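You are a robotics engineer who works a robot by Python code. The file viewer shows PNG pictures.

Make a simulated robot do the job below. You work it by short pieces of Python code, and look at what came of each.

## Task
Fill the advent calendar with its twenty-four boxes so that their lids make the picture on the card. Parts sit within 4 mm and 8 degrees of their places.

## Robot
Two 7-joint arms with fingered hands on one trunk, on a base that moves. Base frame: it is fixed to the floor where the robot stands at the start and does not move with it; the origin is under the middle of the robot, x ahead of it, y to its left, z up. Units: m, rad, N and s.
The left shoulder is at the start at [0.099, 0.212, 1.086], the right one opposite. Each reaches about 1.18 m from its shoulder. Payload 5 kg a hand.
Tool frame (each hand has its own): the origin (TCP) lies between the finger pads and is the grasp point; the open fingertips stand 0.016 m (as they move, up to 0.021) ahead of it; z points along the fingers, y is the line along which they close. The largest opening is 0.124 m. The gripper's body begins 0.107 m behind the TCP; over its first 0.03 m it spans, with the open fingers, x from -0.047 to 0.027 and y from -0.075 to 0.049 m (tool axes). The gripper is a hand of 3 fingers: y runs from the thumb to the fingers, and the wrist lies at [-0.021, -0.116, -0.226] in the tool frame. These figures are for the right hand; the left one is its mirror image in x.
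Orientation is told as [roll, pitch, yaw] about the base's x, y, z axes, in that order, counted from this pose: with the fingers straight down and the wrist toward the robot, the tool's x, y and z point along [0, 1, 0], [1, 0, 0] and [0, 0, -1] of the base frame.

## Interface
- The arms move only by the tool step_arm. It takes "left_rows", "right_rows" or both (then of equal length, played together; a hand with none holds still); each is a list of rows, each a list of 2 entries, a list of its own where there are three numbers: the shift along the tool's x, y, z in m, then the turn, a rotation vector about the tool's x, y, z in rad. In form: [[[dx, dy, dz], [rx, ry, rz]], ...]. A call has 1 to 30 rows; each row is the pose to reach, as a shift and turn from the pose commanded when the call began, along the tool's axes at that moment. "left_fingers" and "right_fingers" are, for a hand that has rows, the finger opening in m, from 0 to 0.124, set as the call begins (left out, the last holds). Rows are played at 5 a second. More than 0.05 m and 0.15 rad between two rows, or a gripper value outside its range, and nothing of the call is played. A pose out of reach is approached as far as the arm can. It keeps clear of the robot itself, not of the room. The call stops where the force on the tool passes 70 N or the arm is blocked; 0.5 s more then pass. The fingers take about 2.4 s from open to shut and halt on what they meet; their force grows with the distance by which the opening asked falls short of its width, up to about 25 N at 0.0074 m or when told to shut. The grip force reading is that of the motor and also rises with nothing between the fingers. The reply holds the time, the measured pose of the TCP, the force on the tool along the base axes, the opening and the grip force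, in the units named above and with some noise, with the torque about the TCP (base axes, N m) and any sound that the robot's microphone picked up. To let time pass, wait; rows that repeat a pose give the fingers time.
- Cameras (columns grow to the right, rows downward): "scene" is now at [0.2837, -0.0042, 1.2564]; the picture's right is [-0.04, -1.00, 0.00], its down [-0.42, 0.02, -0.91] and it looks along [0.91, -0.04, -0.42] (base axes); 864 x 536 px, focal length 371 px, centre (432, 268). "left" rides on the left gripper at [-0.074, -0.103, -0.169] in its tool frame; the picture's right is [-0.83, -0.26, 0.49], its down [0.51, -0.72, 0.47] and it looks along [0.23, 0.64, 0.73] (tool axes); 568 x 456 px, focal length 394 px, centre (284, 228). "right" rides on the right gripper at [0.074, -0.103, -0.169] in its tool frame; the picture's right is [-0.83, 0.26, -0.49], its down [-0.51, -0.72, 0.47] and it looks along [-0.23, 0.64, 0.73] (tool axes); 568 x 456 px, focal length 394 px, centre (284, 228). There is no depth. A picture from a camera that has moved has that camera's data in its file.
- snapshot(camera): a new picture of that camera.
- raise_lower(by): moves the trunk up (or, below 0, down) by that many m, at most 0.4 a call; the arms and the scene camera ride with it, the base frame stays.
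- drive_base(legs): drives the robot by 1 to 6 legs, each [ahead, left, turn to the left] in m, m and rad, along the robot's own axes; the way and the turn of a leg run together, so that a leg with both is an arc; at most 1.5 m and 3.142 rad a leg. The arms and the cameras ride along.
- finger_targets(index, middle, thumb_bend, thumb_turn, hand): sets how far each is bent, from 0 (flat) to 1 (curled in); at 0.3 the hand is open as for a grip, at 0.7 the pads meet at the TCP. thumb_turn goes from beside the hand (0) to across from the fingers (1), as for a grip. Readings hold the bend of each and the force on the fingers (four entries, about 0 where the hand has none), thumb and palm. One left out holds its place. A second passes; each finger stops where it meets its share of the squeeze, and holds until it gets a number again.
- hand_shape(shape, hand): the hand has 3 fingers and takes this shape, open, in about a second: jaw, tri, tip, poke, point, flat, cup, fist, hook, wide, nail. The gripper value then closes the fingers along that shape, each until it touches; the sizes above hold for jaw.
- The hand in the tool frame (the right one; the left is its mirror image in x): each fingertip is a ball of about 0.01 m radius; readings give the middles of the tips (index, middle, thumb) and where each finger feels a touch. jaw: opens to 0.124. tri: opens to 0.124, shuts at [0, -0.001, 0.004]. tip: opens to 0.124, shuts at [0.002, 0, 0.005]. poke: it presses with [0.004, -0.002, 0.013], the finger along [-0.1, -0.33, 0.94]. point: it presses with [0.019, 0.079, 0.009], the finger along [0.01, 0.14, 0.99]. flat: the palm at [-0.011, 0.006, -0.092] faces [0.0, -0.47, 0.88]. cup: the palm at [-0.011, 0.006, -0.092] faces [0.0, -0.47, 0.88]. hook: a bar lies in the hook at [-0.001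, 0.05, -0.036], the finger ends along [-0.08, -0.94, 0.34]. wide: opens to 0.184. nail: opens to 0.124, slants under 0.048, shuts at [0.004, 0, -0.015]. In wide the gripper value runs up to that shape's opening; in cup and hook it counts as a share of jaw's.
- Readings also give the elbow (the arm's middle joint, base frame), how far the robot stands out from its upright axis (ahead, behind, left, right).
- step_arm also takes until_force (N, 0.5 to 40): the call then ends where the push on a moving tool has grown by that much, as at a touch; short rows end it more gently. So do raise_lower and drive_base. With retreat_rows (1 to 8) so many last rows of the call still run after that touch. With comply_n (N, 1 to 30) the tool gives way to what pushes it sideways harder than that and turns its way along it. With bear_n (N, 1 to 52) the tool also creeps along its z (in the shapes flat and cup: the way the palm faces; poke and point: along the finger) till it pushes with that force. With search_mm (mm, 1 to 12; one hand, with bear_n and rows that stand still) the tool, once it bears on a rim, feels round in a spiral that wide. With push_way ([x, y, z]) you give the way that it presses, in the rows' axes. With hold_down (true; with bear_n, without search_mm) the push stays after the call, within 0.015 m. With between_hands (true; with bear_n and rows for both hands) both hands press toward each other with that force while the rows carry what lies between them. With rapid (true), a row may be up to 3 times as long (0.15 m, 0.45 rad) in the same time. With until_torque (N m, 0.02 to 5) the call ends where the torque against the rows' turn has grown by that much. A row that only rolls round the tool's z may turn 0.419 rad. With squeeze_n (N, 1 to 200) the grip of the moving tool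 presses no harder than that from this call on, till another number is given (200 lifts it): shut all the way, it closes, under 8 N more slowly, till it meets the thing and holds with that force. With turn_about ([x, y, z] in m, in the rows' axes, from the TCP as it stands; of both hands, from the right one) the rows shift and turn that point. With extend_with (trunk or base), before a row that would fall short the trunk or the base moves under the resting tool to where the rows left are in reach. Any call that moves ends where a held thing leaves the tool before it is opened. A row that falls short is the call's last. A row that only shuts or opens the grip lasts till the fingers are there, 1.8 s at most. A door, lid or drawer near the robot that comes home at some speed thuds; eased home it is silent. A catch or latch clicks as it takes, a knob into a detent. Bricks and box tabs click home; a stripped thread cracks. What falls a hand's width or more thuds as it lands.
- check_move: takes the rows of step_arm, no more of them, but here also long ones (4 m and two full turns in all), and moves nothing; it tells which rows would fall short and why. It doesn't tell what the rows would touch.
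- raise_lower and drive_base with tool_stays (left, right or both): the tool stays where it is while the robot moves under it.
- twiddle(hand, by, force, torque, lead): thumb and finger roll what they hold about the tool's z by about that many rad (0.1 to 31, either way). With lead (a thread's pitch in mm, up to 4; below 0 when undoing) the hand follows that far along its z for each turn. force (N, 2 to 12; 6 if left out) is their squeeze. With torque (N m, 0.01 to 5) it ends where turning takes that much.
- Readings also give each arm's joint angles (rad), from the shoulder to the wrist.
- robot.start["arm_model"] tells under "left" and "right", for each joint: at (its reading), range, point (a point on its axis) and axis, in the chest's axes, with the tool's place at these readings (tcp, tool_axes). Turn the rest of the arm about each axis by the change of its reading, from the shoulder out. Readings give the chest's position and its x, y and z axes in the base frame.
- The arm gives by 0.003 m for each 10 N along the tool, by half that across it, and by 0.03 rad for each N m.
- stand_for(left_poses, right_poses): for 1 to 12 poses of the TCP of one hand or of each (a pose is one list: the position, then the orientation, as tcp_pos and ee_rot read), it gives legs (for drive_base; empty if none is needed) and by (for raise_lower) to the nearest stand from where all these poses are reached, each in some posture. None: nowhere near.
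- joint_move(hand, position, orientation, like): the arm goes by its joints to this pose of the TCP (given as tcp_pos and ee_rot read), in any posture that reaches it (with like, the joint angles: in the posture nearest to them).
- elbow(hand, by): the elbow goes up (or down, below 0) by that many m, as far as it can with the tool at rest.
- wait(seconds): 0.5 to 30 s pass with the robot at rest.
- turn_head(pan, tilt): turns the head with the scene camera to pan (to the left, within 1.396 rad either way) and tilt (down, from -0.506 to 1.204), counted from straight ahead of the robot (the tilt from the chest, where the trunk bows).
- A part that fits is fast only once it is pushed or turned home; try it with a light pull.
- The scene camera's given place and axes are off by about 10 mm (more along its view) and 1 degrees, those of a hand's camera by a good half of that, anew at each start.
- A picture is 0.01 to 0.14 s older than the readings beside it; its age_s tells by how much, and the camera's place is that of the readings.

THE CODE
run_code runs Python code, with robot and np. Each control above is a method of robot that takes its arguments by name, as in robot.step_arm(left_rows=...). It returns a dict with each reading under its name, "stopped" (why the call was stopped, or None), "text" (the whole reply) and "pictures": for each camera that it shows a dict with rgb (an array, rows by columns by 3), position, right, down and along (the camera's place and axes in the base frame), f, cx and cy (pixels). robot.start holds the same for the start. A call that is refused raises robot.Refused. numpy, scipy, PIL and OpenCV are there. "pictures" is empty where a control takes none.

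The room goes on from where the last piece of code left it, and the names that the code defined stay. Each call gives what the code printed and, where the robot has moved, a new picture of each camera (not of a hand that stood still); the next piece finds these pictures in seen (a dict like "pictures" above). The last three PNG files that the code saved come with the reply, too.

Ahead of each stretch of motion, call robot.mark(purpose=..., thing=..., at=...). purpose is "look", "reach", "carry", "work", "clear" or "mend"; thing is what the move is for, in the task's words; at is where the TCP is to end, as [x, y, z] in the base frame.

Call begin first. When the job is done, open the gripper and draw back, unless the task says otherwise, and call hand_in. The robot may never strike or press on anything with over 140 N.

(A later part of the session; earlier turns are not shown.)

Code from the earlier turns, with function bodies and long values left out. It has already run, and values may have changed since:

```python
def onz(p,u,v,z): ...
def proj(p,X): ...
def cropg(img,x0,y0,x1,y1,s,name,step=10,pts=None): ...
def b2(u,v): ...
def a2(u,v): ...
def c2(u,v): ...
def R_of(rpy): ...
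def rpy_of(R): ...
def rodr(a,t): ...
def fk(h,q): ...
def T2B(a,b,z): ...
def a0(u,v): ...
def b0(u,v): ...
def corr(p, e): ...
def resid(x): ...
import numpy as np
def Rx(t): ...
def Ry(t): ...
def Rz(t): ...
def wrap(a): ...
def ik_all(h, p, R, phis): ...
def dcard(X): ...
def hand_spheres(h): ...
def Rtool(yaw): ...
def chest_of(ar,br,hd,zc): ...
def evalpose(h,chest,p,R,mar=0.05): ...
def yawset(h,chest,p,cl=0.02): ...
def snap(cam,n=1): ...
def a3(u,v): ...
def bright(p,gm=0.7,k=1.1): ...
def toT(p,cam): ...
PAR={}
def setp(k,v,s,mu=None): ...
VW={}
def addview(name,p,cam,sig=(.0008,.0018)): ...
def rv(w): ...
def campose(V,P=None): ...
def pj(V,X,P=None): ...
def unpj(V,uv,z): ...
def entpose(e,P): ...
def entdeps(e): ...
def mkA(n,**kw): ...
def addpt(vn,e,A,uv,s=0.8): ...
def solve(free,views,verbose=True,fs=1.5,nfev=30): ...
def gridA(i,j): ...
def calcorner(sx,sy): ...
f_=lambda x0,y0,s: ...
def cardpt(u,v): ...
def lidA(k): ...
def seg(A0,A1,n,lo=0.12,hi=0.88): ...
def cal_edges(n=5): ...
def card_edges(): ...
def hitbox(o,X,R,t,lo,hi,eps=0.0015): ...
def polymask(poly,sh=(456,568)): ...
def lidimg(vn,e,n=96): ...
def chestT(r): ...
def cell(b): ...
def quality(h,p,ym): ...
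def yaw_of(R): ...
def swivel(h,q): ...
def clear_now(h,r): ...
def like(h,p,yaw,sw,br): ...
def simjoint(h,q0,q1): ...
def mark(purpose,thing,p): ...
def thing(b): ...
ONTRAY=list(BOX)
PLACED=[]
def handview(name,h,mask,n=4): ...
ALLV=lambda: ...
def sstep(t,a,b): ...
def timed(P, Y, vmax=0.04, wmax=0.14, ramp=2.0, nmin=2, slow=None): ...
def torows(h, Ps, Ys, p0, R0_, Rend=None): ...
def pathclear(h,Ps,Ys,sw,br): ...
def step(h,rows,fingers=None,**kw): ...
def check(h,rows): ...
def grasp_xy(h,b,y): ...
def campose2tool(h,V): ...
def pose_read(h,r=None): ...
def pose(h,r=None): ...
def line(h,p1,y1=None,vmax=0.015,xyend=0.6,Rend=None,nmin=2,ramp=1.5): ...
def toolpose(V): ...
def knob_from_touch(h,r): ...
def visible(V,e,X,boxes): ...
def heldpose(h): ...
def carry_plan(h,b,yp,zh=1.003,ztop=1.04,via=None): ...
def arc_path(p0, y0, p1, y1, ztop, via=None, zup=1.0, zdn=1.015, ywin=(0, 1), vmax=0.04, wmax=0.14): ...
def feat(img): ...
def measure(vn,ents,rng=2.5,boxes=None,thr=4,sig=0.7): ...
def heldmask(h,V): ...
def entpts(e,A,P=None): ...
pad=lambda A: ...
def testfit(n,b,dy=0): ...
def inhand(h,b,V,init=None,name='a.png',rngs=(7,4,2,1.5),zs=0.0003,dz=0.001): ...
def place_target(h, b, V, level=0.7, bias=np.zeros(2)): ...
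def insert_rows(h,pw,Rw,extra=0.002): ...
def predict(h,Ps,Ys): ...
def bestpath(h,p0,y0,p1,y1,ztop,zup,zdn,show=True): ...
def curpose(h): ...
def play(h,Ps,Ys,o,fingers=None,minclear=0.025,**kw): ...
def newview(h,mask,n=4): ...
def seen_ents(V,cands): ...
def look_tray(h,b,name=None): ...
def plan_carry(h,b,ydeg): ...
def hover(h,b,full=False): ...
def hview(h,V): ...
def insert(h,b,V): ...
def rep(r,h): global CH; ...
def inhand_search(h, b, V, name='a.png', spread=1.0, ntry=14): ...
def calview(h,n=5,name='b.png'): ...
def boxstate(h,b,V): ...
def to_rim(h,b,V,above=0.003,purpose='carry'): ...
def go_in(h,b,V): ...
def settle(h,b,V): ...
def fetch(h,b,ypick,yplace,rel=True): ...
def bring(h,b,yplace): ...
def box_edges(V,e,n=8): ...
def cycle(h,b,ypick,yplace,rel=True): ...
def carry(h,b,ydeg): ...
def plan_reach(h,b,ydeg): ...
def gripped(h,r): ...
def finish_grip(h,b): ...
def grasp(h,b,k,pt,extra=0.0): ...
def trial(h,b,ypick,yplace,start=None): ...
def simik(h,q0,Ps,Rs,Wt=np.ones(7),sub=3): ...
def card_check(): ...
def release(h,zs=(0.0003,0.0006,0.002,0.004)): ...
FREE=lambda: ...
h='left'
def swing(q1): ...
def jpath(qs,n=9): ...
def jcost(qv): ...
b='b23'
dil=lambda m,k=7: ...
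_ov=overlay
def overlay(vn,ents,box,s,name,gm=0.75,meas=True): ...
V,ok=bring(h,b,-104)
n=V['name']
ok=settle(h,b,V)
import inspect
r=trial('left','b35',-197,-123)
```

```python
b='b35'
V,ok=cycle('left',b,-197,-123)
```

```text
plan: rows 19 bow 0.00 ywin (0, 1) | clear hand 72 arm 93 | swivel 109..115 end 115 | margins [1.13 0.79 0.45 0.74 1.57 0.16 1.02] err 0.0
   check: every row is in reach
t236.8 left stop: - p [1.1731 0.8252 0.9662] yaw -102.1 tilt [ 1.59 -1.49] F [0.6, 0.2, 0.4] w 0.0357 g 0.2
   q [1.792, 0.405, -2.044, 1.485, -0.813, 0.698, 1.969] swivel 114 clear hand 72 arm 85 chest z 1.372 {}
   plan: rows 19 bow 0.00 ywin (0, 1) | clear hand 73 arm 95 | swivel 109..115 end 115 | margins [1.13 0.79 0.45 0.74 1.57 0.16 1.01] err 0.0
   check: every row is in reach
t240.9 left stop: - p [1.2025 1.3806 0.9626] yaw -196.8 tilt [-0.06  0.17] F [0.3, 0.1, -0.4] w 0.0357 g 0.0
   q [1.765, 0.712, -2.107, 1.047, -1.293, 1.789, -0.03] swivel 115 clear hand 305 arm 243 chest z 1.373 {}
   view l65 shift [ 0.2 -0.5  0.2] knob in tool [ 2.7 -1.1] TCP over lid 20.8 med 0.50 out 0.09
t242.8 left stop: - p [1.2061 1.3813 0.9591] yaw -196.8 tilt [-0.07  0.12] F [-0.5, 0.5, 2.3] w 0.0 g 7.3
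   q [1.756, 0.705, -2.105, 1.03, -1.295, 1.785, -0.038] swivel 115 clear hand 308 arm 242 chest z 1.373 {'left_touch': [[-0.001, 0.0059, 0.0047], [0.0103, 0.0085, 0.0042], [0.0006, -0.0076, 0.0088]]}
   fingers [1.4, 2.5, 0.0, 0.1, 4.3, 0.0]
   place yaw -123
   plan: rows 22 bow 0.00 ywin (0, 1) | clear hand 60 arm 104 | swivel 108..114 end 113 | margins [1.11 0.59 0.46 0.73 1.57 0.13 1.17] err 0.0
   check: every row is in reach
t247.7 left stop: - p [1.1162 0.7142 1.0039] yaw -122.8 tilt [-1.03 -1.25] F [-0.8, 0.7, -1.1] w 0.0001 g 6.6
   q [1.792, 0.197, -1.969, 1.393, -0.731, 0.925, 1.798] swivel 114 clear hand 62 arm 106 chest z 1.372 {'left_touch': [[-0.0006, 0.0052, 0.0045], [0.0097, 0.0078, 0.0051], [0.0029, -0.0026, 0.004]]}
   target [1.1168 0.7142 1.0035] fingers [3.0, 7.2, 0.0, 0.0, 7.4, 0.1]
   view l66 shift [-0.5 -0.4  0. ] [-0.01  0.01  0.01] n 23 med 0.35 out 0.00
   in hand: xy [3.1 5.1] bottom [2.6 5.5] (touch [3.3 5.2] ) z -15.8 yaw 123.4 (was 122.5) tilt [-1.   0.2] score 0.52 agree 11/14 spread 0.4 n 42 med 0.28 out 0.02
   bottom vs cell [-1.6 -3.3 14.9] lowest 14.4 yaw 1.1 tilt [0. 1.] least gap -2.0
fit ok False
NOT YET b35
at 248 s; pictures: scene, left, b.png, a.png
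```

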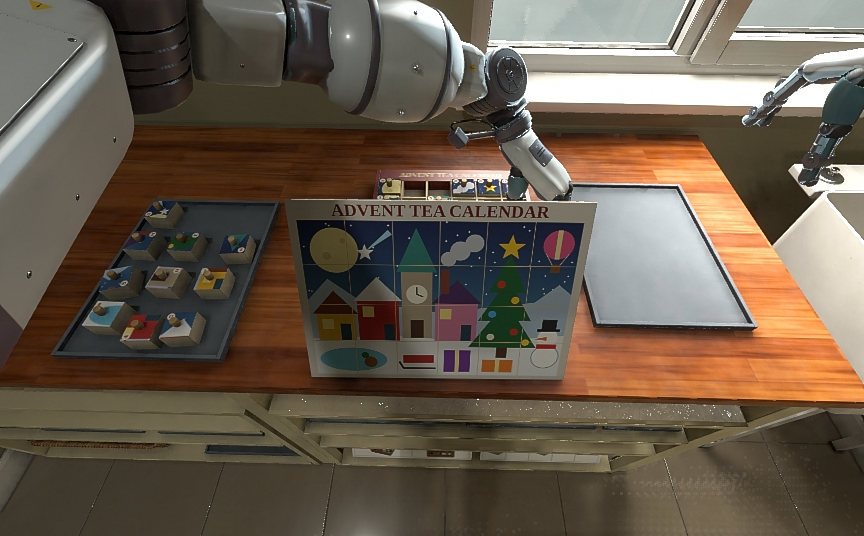

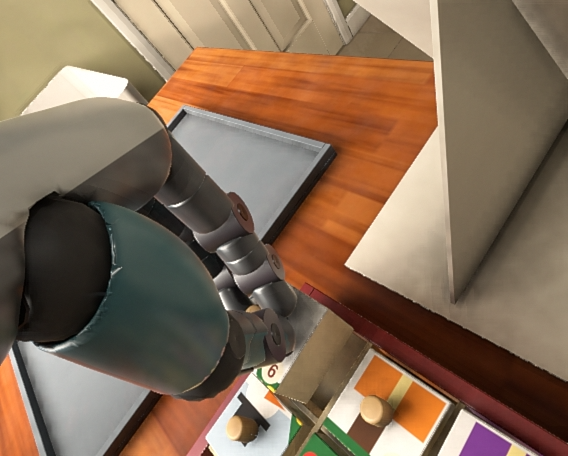

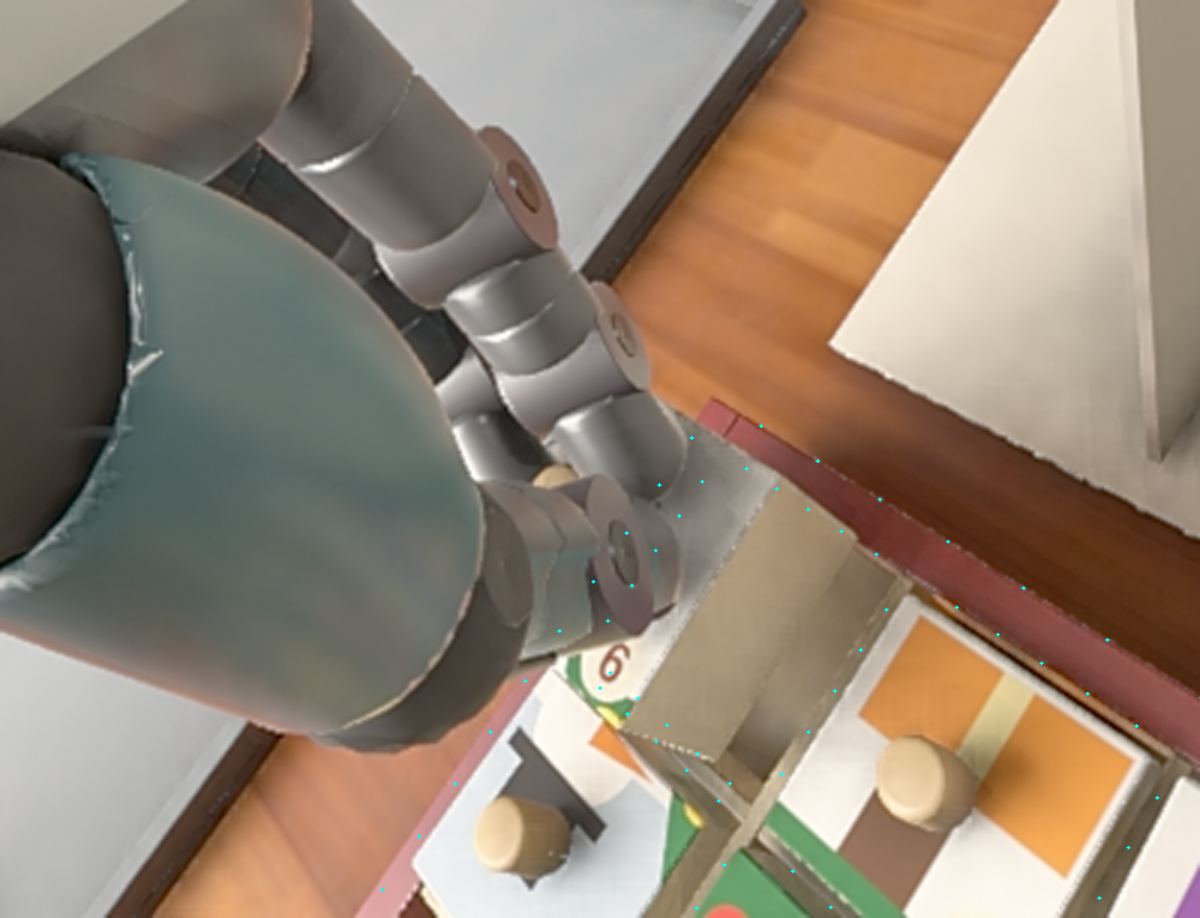

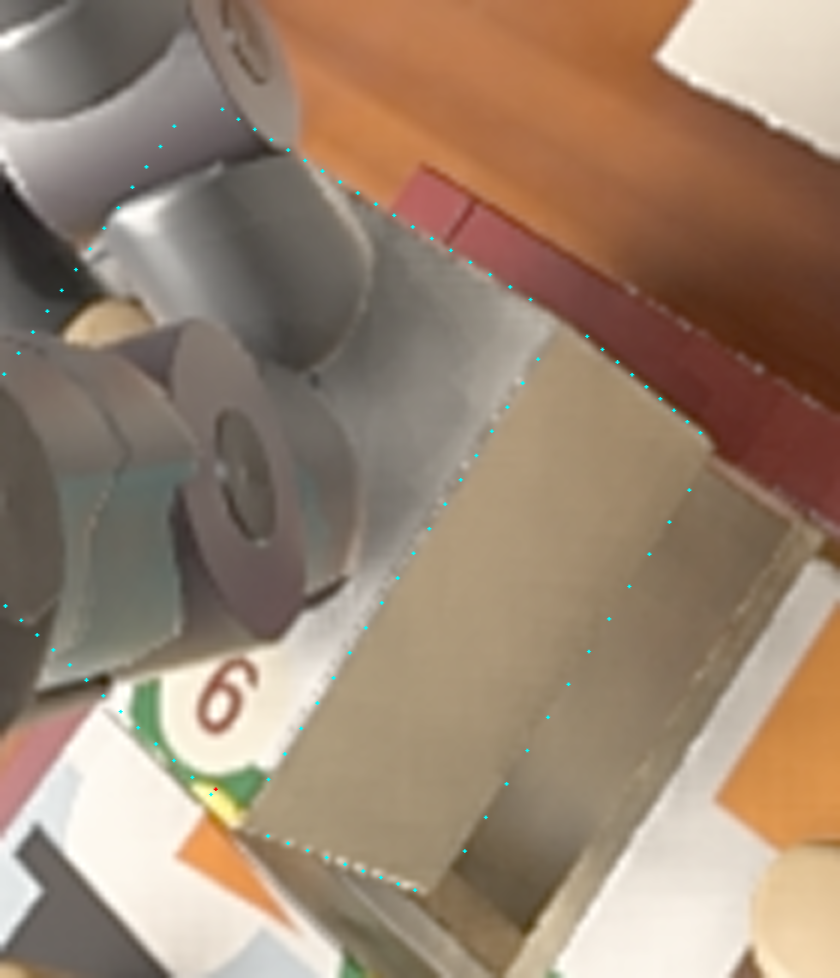

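```python
import inspect
CE=cal_edges(14)
h='left'
V=calview(h,6);ok=inhand_search(h,b,V,spread=0.7);boxstate(h,b,V);print(ok,V['ok'])
overlay(V['name'],['cal'],(200,270,470,456),5,'b.png')
```

```text
view l67 shift [-0.4  0.7 -1. ] [0.02 0.01 0.04] n 87 med 0.31 out 0.00
   in hand: xy [3.2 5.1] bottom [3.  5.4] (touch [3.3 5.2] ) z -15.9 yaw 123.2 (was 123.4) tilt [-0.6 -0. ] score 0.52 agree 14/14 spread 0.9 n 42 med 0.29 out 0.02
   bottom vs cell [-1.9 -2.5 13.8] lowest 13.1 yaw 0.9 tilt [0.5 1.2] least gap -1.1
False True
at 248 s; pictures: a.png, b.png
```

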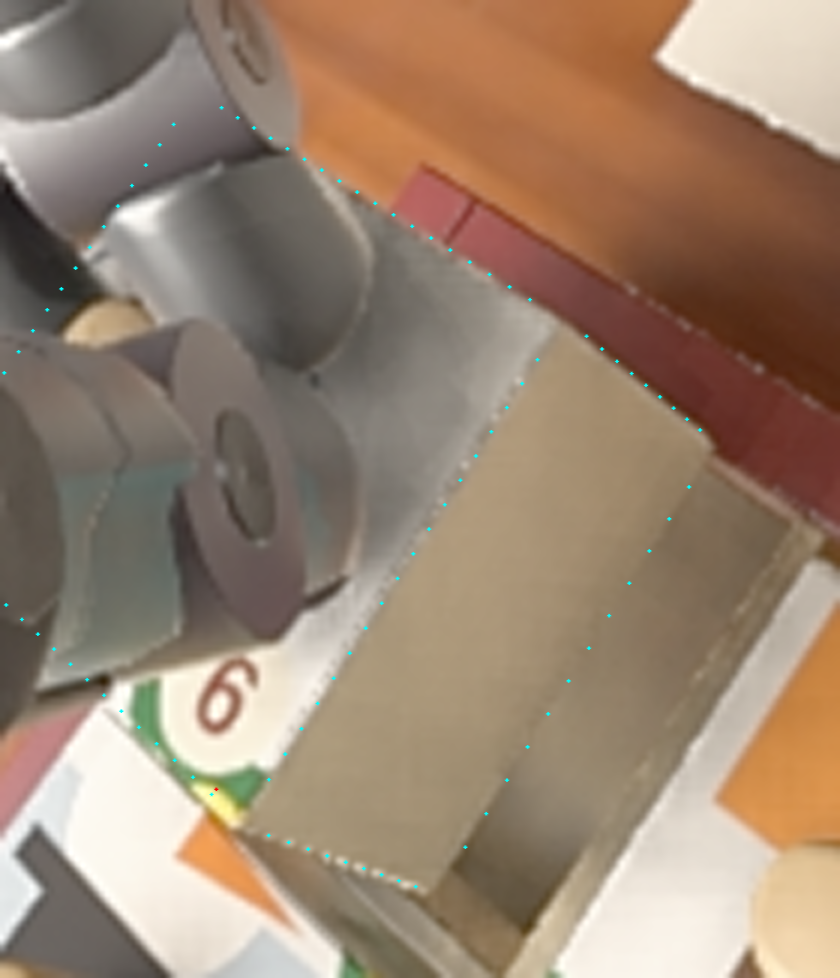

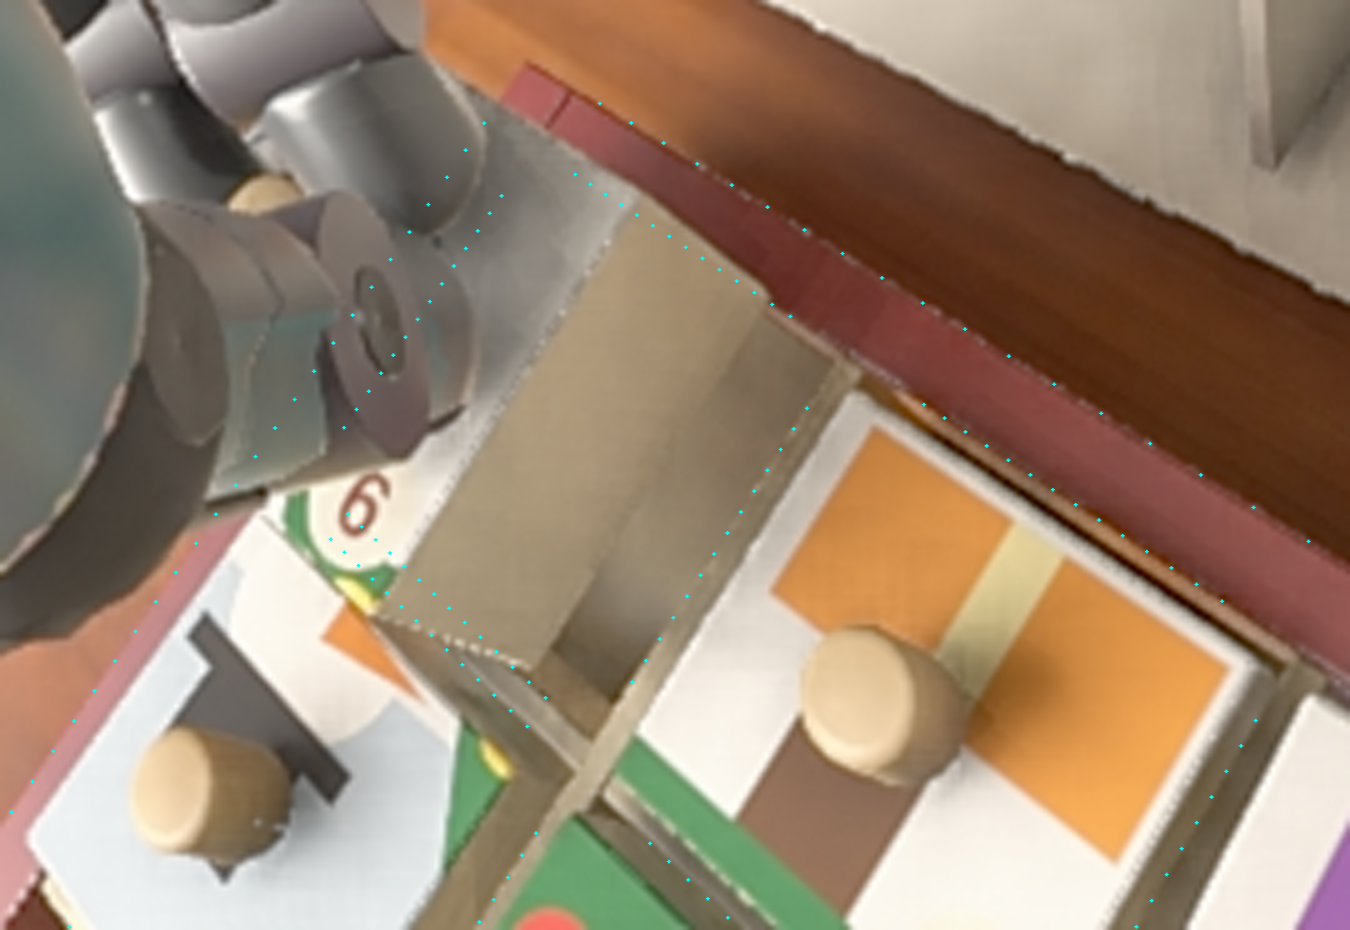

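```python
print(PAR['bs'])
W_=hview(h,V);A,D=box_edges(W_,'held');X=entpts('held',A);uv=pj(W_,X)
from PIL import Image,ImageDraw
im=V['img'][300:418,265:375].astype(float)
lo,hi=np.percentile(im[30:100,30:95],[5,80]);im=np.clip((im-lo)/(hi-lo),0,1)*255
I=Image.fromarray(im.astype(np.uint8)).resize((110*8,118*8),Image.BICUBIC);d=ImageDraw.Draw(I)
for u in uv:
    x,y=(u[0]-265+.5)*8,(u[1]-300+.5)*8;d.ellipse([x-2,y-2,x+2,y+2],fill=(255,0,0))
I.save('a.png');del VW['H']
```

```text
[0.0243 0.0357 0.0064 0.0163 0.0243 0.0353 0.0058 0.0168]
at 248 s; pictures: a.png
```

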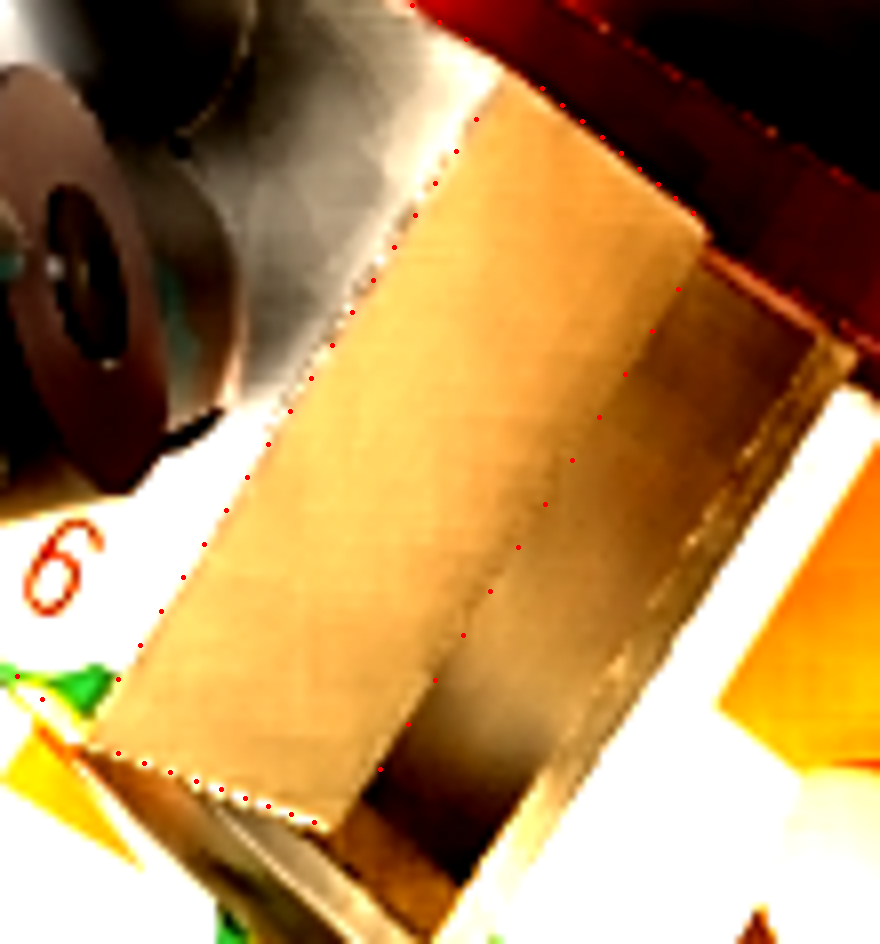

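```python
ok=settle(h,b,V);print(ok)
```

```text
move [  1.5   1.4 -10.4] turn [ 1.4 -0.2  0.9]
t248.5 left stop: - p [1.1168 0.7151 0.9932] yaw -124.1 tilt [-0.36 -0.08] F [1.2, 0.5, -0.4] w 0.0 g 6.5
   q [1.789, 0.182, -1.981, 1.375, -0.745, 0.935, 1.785] swivel 114 clear hand 63 arm 102 chest z 1.372 {'left_touch': [[-0.0006, 0.0048, 0.0052], [0.011, 0.0083, 0.0055], [0.0012, -0.0024, 0.0038]]}
   view l68 shift [ 0.1  0.3 -0.3] [ 0.02 -0.01  0.07] n 90 med 0.33 out 0.00
   bottom vs cell [-0.3 -0.8  3.6] lowest 3.5 yaw -0.4 tilt [-0.2  0.1] least gap 0.8
t251.0 left stop: - p [1.1172 0.7164 0.9625] yaw -124.0 tilt [-0.31 -0.1 ] F [-0.4, -0.3, 2.8] w 0.0 g 7.4
   q [1.747, 0.173, -1.993, 1.351, -0.759, 0.918, 1.761] swivel 114 clear hand 68 arm 82 chest z 1.372 {'left_touch': [[-0.002, 0.0055, 0.0051], [0.0097, 0.0083, 0.0053], [0.0024, -0.0034, 0.0054]]}
   view l69 shift [ 0.3  0.7 -0.3] [0.04 0.03 0.03] n 58 med 0.20 out 0.03
   shift asked [0.4 0.7] lid vs cell mm [ 0.3  0.8 -0.6]
True
at 251 s; pictures: scene, left, c.png
```

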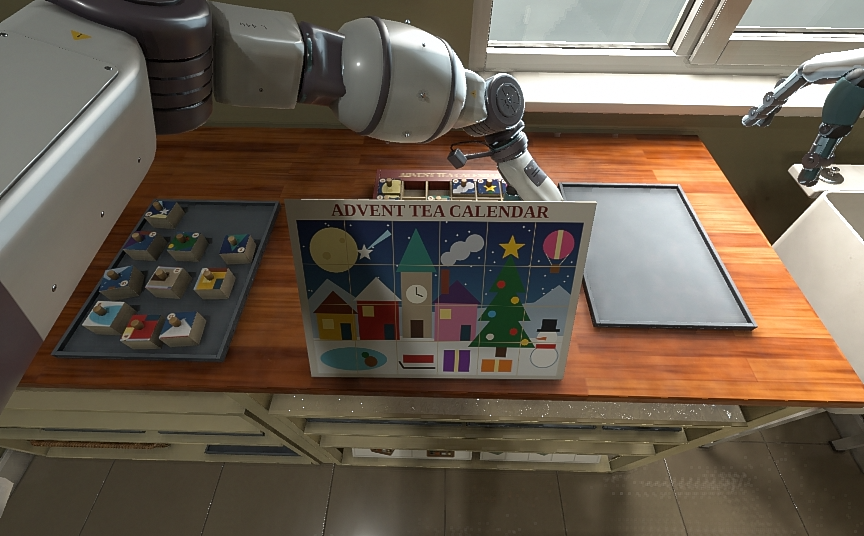

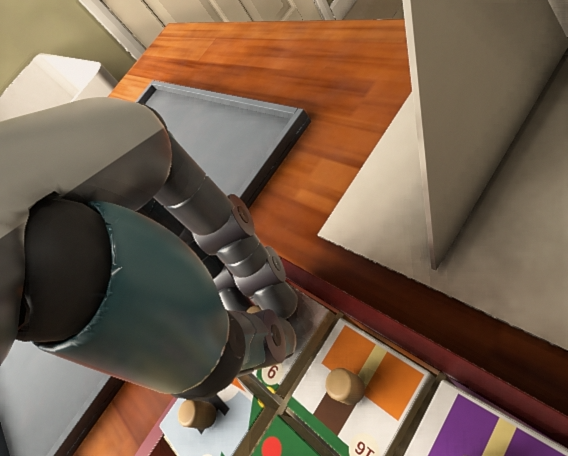

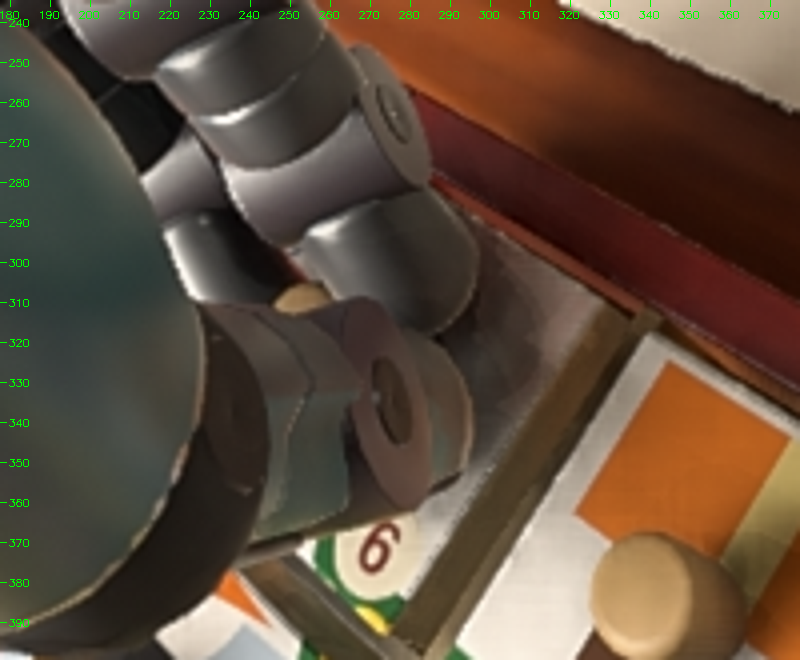

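```python
print(PLACED)
b='b14'
V,ok=cycle('left',b,-193,-105)
```

```text
['b_25', 'b_24', 'b_34', 'b_12', 'b_10', 'b_03', 'b_31', 'b_33', 'b_32', 'b_00', 'b_04', 'b_05', 'b_23']
   plan: rows 22 bow 0.00 ywin (0, 1) | clear hand 63 arm 87 | swivel 110..114 end 113 | margins [1.06 0.58 0.41 1.01 1.59 0.21 1.22] err 0.0
   check: every row is in reach
t253.4 left stop: - p [1.118  0.7162 0.9657] yaw -124.0 tilt [-0.41  0.04] F [-0.1, 0.1, 0.0] w 0.0356 g 0.1
   q [1.751, 0.173, -1.991, 1.353, -0.759, 0.922, 1.763] swivel 114 clear hand 68 arm 85 chest z 1.372 {}
   plan: rows 22 bow 0.00 ywin (0, 1) | clear hand 64 arm 89 | swivel 110..114 end 113 | margins [1.06 0.58 0.41 1.01 1.58 0.21 1.22] err 0.0
   check: every row is in reach
t258.3 left stop: - p [1.1305 1.3953 0.9581] yaw -192.7 tilt [ 0.18 -0.05] F [1.3, 0.2, -0.5] w 0.0356 g 0.1
   q [1.833, 0.873, -2.164, 1.304, -1.271, 1.728, 0.12] swivel 114 clear hand 275 arm 256 chest z 1.373 {}
   view l70 shift [-0.7  1.  -0.2] knob in tool [5.  1.2] TCP over lid 15.8 med 0.76 out 0.40
t260.1 left stop: - p [1.1293 1.3941 0.9584] yaw -192.7 tilt [ 0.12 -0.15] F [0.3, -0.3, -0.4] w 0.0026 g 7.0
   q [1.834, 0.874, -2.162, 1.307, -1.271, 1.73, 0.124] swivel 114 clear hand 274 arm 256 chest z 1.373 {'left_touch': [[-0.0004, 0.0057, 0.0054], [0.0094, 0.0071, 0.0046], [0.0026, -0.003, 0.0033]]}
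   fingers [5.0, 6.0, 0.0, 0.0, 6.3, 0.1]
   place yaw -105
   plan: rows 21 bow 0.00 ywin (0, 1) | clear hand 119 arm 126 | swivel 110..116 end 116 | margins [1.03 0.62 0.4  0.9  1.59 0.18 1.11] err 0.0
   check: every row is in reach
t264.8 left stop: - p [1.227  0.7679 1.0044] yaw -104.7 tilt [-0.34 -1.39] F [0.5, -0.3, -0.3] w 0.0 g 6.8
   q [1.791, 0.234, -2.0, 1.206, -0.672, 0.88, 1.868] swivel 115 clear hand 131 arm 124 chest z 1.372 {'left_touch': [[-0.0019, 0.005, 0.005], [0.0088, 0.0069, 0.004], [0.0021, -0.0034, 0.0041]]}
   target [1.2281 0.7681 1.0035] fingers [2.7, 6.8, 0.0, 0.0, 7.4, 0.1]
   view l71 shift [-0.4 -0.3  0.8] [ 0.02  0.05 -0.05] n 219 med 0.16 out 0.03
   in hand: xy [1.8 4.4] bottom [0.9 4.2] (touch [2.7 3.9] ) z -16.0 yaw 102.1 (was 104.2) tilt [0.1 1.4] score 0.52 agree 9/14 spread 0.2 n 63 med 0.21 out 0.05
   bottom vs cell [-1.9 -1.5 15.9] lowest 15.8 yaw -2.2 tilt [ 0.4 -0. ] least gap -1.1
fit ok True
   move [  1.5   1.1 -12.6] turn [ 0.3  0.4 -2.2]
t265.8 left stop: - p [1.2279 0.769  0.9907] yaw -102.8 tilt [ 0.14 -1.45] F [-0.2, 0.2, 0.3] w 0.0 g 6.9
   q [1.782, 0.241, -2.014, 1.222, -0.684, 0.833, 1.888] swivel 115 clear hand 127 arm 114 chest z 1.373 {'left_touch': [[-0.0029, 0.0045, 0.0039], [0.0102, 0.0068, 0.0052], [0.0034, -0.0031, 0.0042]]}
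   view l72 shift [-0.3  0.2  0.6] [ 0.04 -0.02 -0.04] n 215 med 0.19 out 0.13
   bottom vs cell [-0.4  0.2  2.2] lowest 2.1 yaw -0.3 tilt [-0.1  0. ] least gap 1.3
t268.2 left stop: - p [1.2288 0.7706 0.9626] yaw -102.8 tilt [ 0.31 -1.44] F [0.7, -0.5, 1.2] w 0.0006 g 7.3
   q [1.742, 0.23, -2.018, 1.192, -0.691, 0.82, 1.862] swivel 115 clear hand 131 arm 96 chest z 1.373 {'left_touch': [[-0.0016, 0.0044, 0.0043], [0.0099, 0.0073, 0.0054], [0.0028, -0.003, 0.0038]]}
   view l73 shift [-0.5 -1.1  0.6] [ 0.03  0.04 -0.04] n 152 med 0.18 out 0.05
   shift asked [ 0.4 -0.4] lid vs cell mm [0.3 0.7 0.4]
SEATED b14
at 268 s; pictures: scene, left, b.png, a.png, c.png
```

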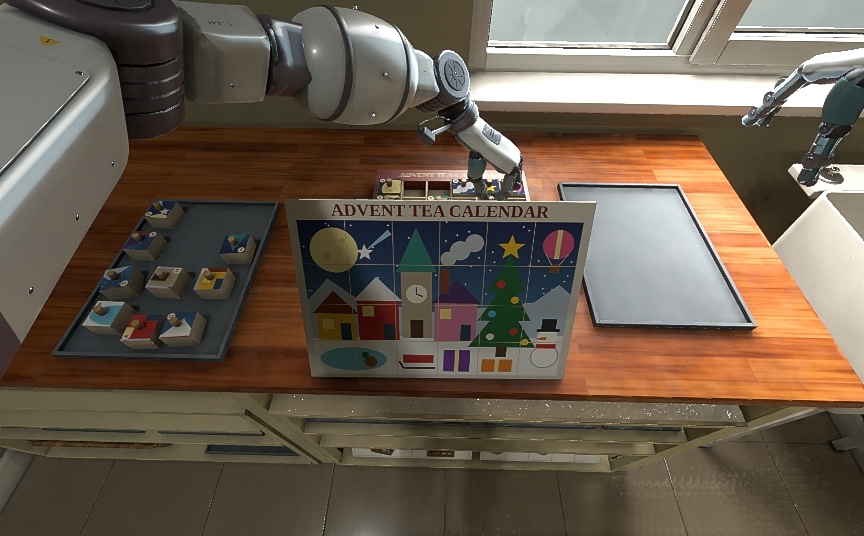

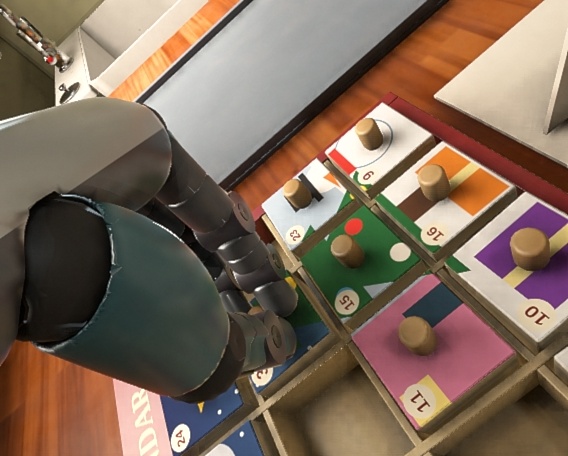

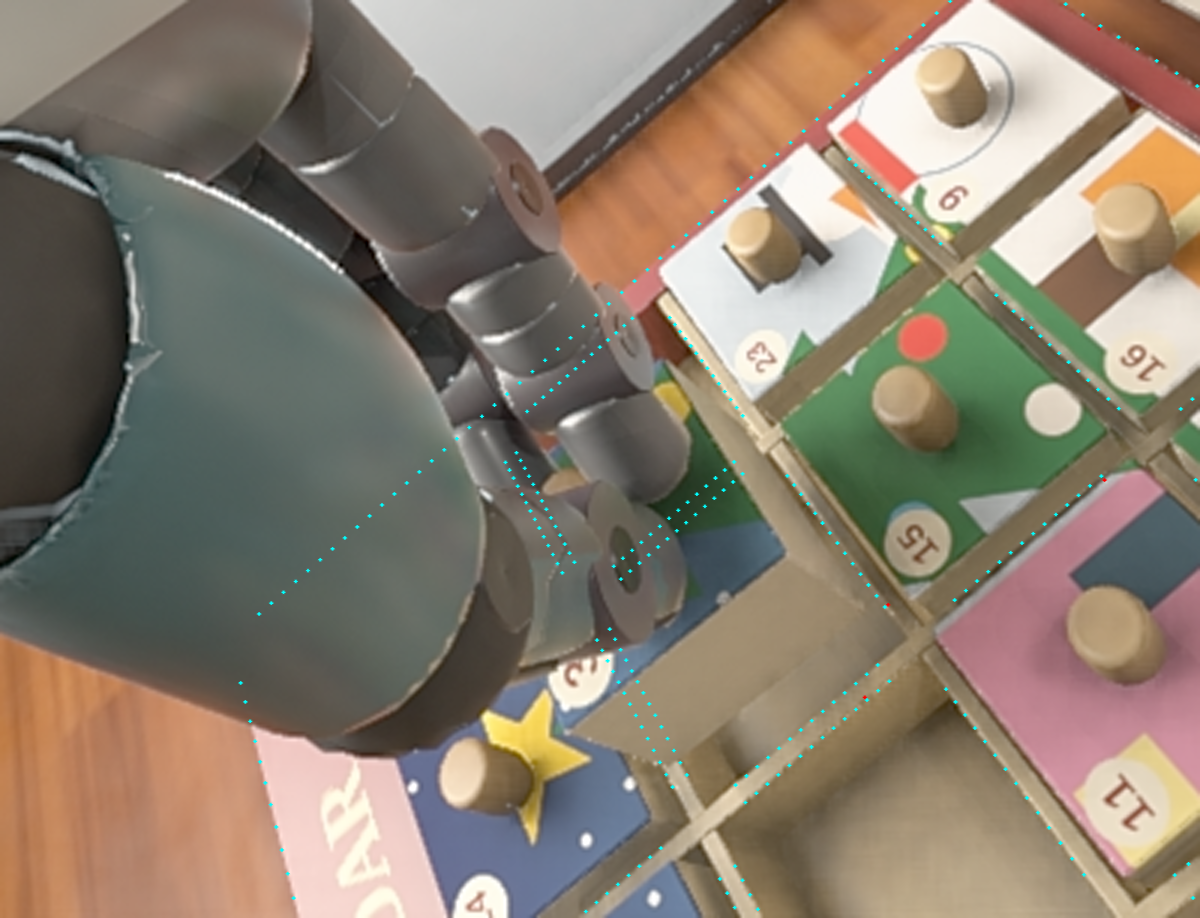

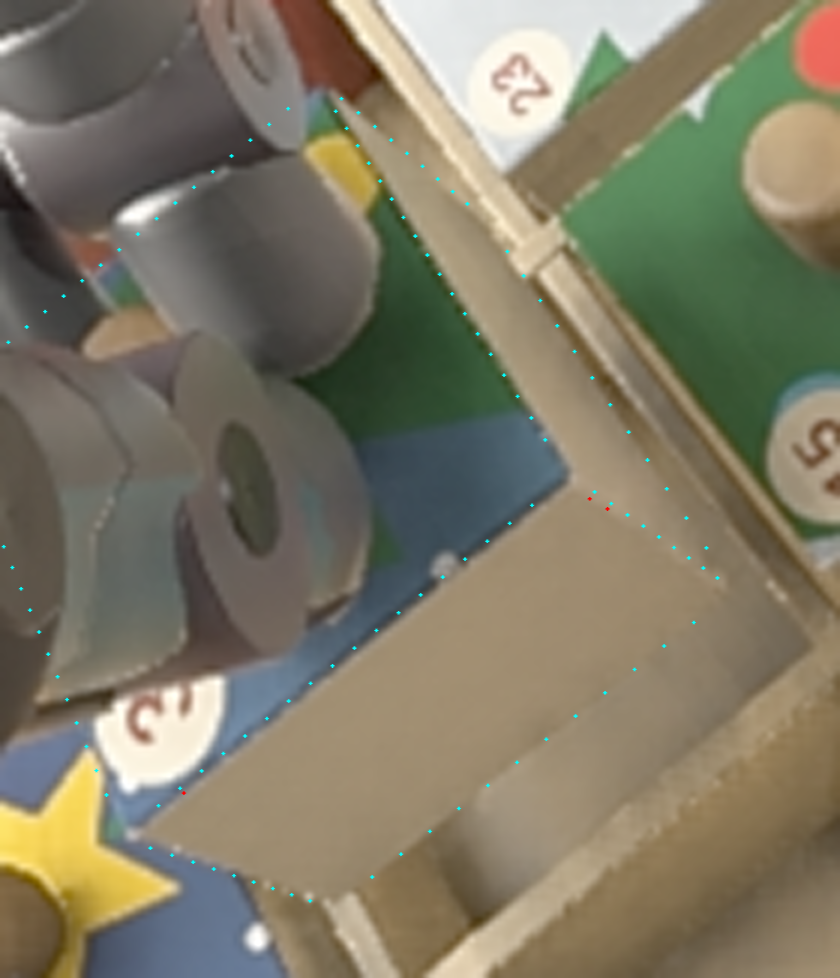

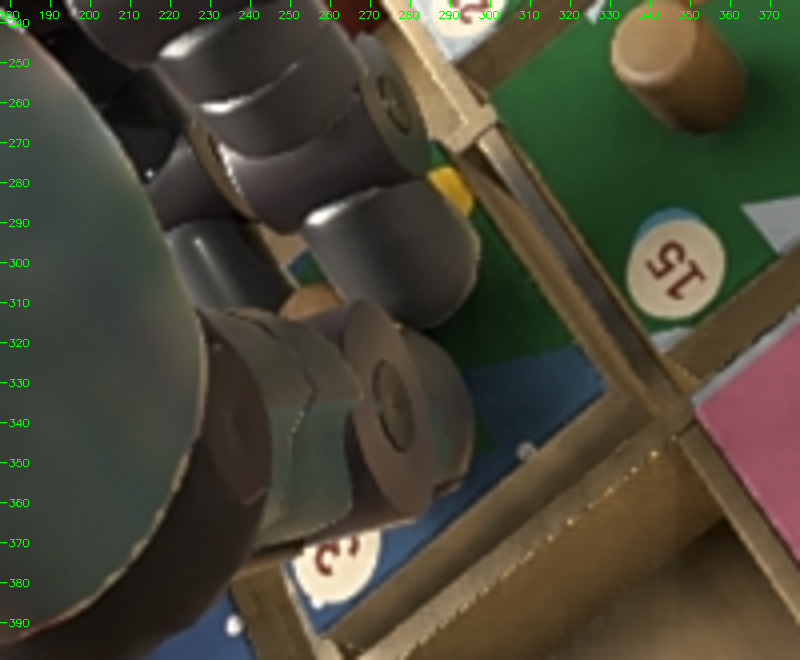

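```python
b='b13'
V,ok=cycle('left',b,-200,-112)
```

```text
plan: rows 23 bow 0.00 ywin (0, 1) | clear hand 129 arm 106 | swivel 111..116 end 115 | margins [1.05 0.62 0.36 0.89 1.48 0.19 1.11] err 0.0
   check: every row is in reach
t270.6 left stop: - p [1.2267 0.7684 0.9658] yaw -102.9 tilt [ 0.12 -1.47] F [0.2, 0.4, 0.1] w 0.0345 g 0.0
   q [1.747, 0.234, -2.018, 1.199, -0.691, 0.819, 1.868] swivel 115 clear hand 129 arm 97 chest z 1.373 {}
   plan: rows 23 bow 0.00 ywin (0, 1) | clear hand 127 arm 108 | swivel 110..116 end 115 | margins [1.05 0.62 0.37 0.9  1.48 0.19 1.11] err 0.0
   check: every row is in reach
t275.7 left stop: - p [1.1315 1.4838 0.9641] yaw -199.5 tilt [-0.09  0.15] F [-0.5, 0.3, -1.2] w 0.0345 g 0.0
   q [1.847, 0.918, -2.204, 1.213, -1.379, 1.737, -0.124] swivel 115 clear hand 332 arm 306 chest z 1.373 {}
   view l74 shift [-0.6  0.4  0. ] knob in tool [ 5.4 -0.1] TCP over lid 22.1 med 0.93 out 0.38
t277.6 left stop: - p [1.134  1.4815 0.9593] yaw -199.5 tilt [-0.17  0.2 ] F [0.5, 0.3, -0.5] w 0.001 g 10.2
   q [1.84, 0.911, -2.201, 1.208, -1.377, 1.731, -0.122] swivel 115 clear hand 331 arm 304 chest z 1.373 {'left_touch': [[-0.0022, 0.0008, 0.0043], [0.0101, 0.0069, 0.0052], [0.0019, -0.0027, 0.0033]]}
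   fingers [3.4, 5.0, 0.0, 0.0, 5.9, 0.0]
   place yaw -111
   plan: rows 22 bow 0.00 ywin (0, 1) | clear hand 132 arm 125 | swivel 110..115 end 114 | margins [1.02 0.7  0.37 0.91 1.49 0.16 1.26] err 0.0
   check: every row is in reach
t282.5 left stop: - p [1.2237 0.8256 1.0017] yaw -111.3 tilt [-0.61 -1.34] F [-0.2, -0.5, 0.3] w 0.0002 g 10.0
   q [1.794, 0.307, -2.007, 1.225, -0.646, 0.977, 1.714] swivel 114 clear hand 143 arm 122 chest z 1.374 {'left_touch': [[-0.0023, -0.0007, 0.0036], [0.01, 0.0075, 0.0054], [0.0021, -0.0043, 0.0038]]}
   target [1.2289 0.8245 1.0035] fingers [4.8, 7.2, 0.1, 0.0, 7.6, 0.1]
   view l75 shift [-0.4 -0.2  1.7] [0.05 0.01 0.05] n 231 med 0.18 out 0.02
   in hand: xy [0.8 5.6] bottom [0.6 3.6] (touch [2.2 4.3] ) z -16.2 yaw 109.1 (was 110.5) tilt [2.9 1.2] score 0.48 agree 3/14 spread 1.0 n 57 med 0.26 out 0.09
   bottom vs cell [-6.6  0.5 13.9] lowest 12.4 yaw -1.8 tilt [ 3.5 -0. ] least gap -5.5
fit ok False
NOT YET b13
at 282 s; pictures: scene, left, b.png, a.png
```

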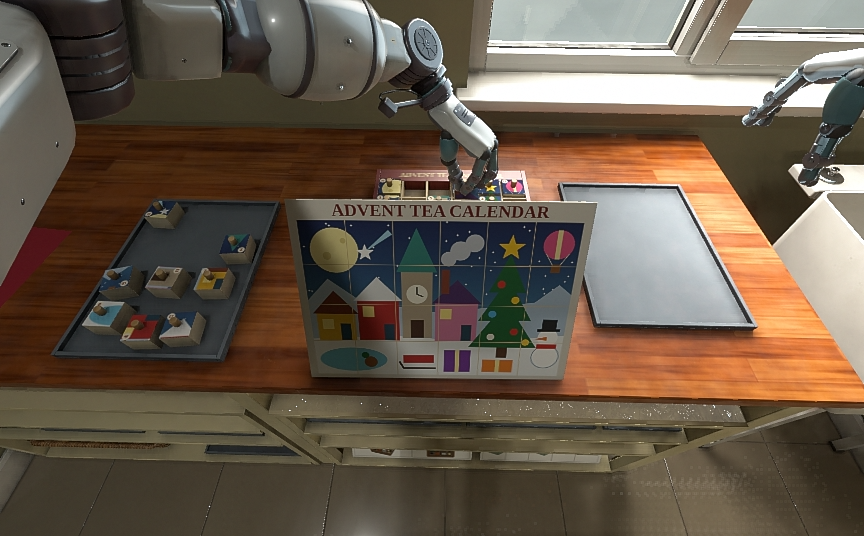

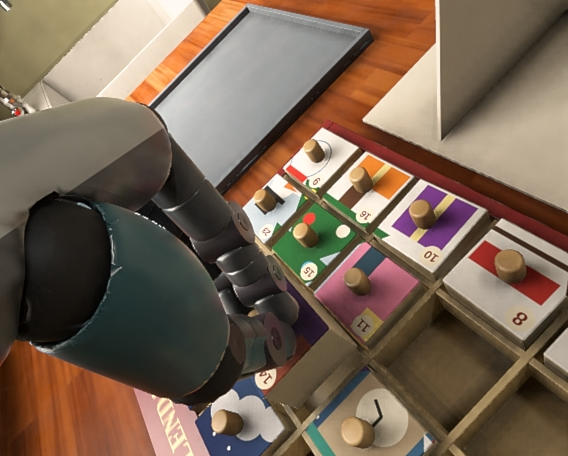

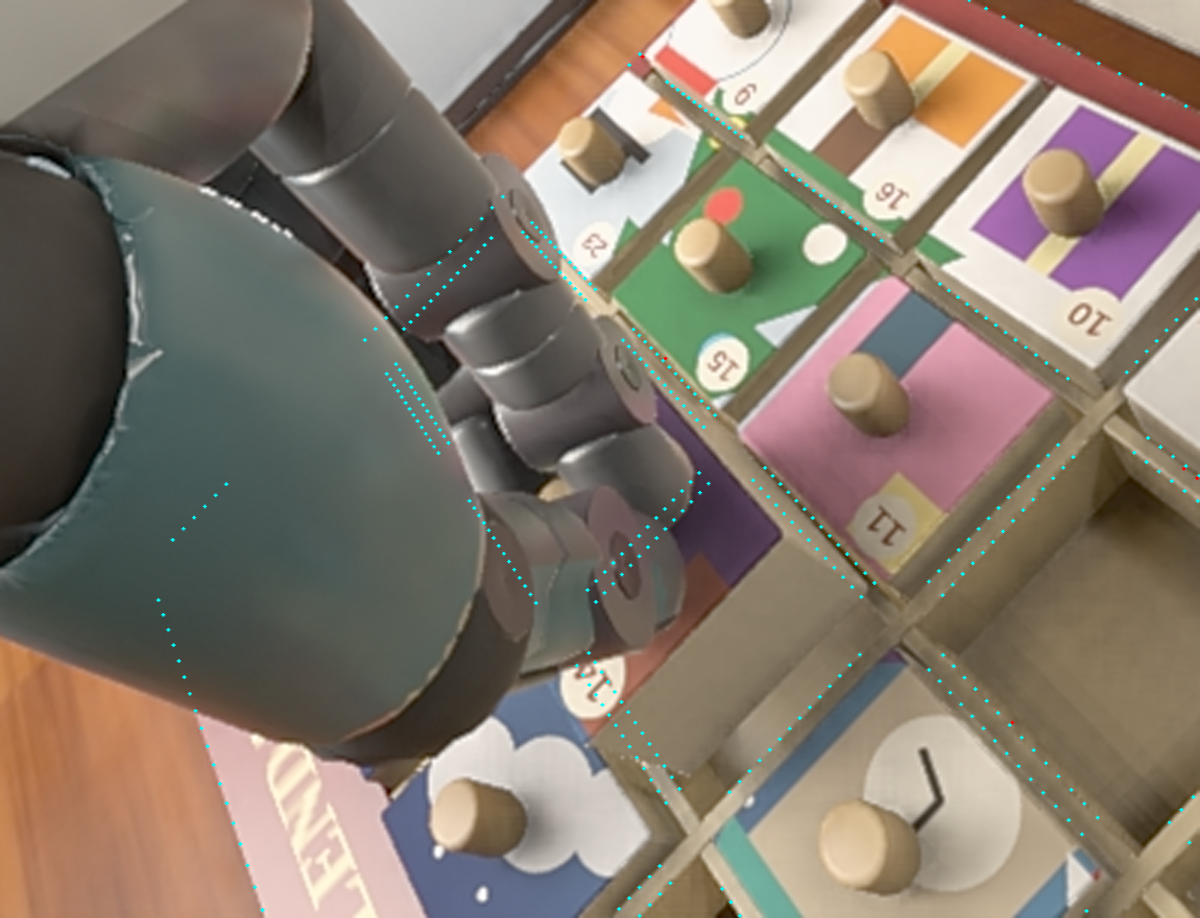

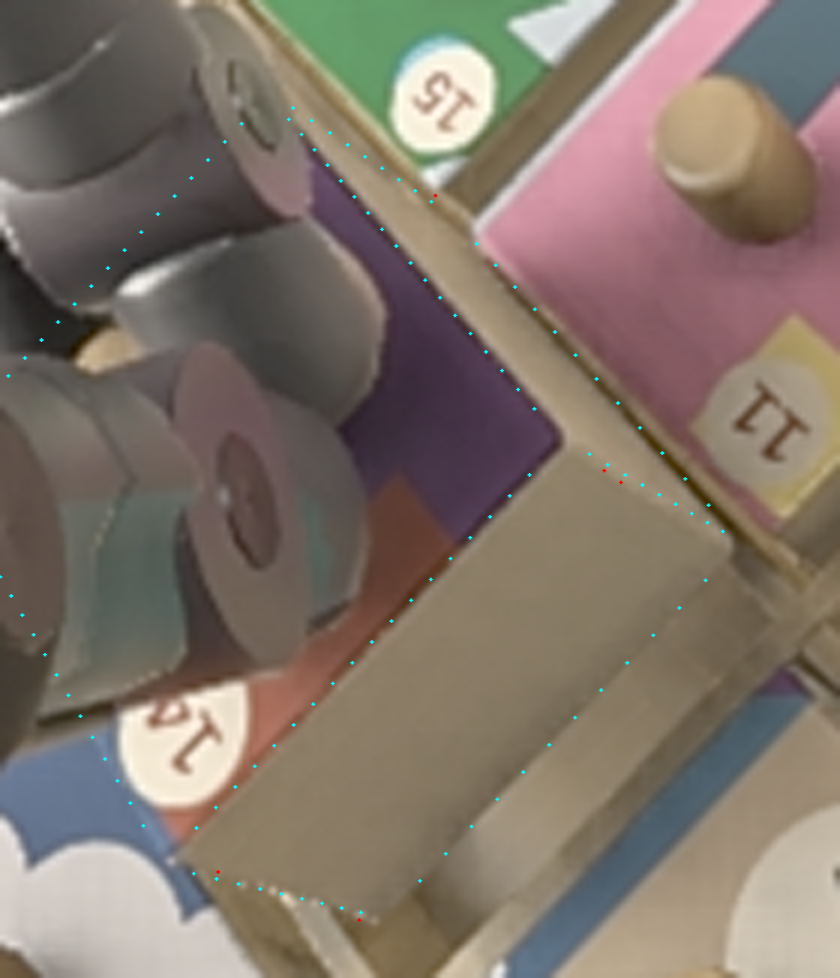

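```python
V=calview(h,8);ok=inhand_search(h,b,V,spread=0.7,ntry=20);boxstate(h,b,V);print(ok,V['ok'],pose(h)[0])
overlay('l74',[e for e,*_ in VW['l74']['meas']],(68,150,568,456),2,'b.png')
```

```text
view l76 shift [-0.4 -0.2  1.7] [0.05 0.01 0.05] n 236 med 0.18 out 0.03
   in hand: xy [0.8 5.6] bottom [0.5 3.7] (touch [2.2 4.3] ) z -16.2 yaw 108.5 (was 109.1) tilt [2.7 1.5] score 0.48 agree 12/20 spread 1.3 n 59 med 0.39 out 0.17
   bottom vs cell [-6.5  0.7 13.9] lowest 12.4 yaw -2.3 tilt [ 3.3 -0.4] least gap -5.7
False True [1.2237 0.8256 1.0017]
at 282 s; pictures: a.png, b.png
```

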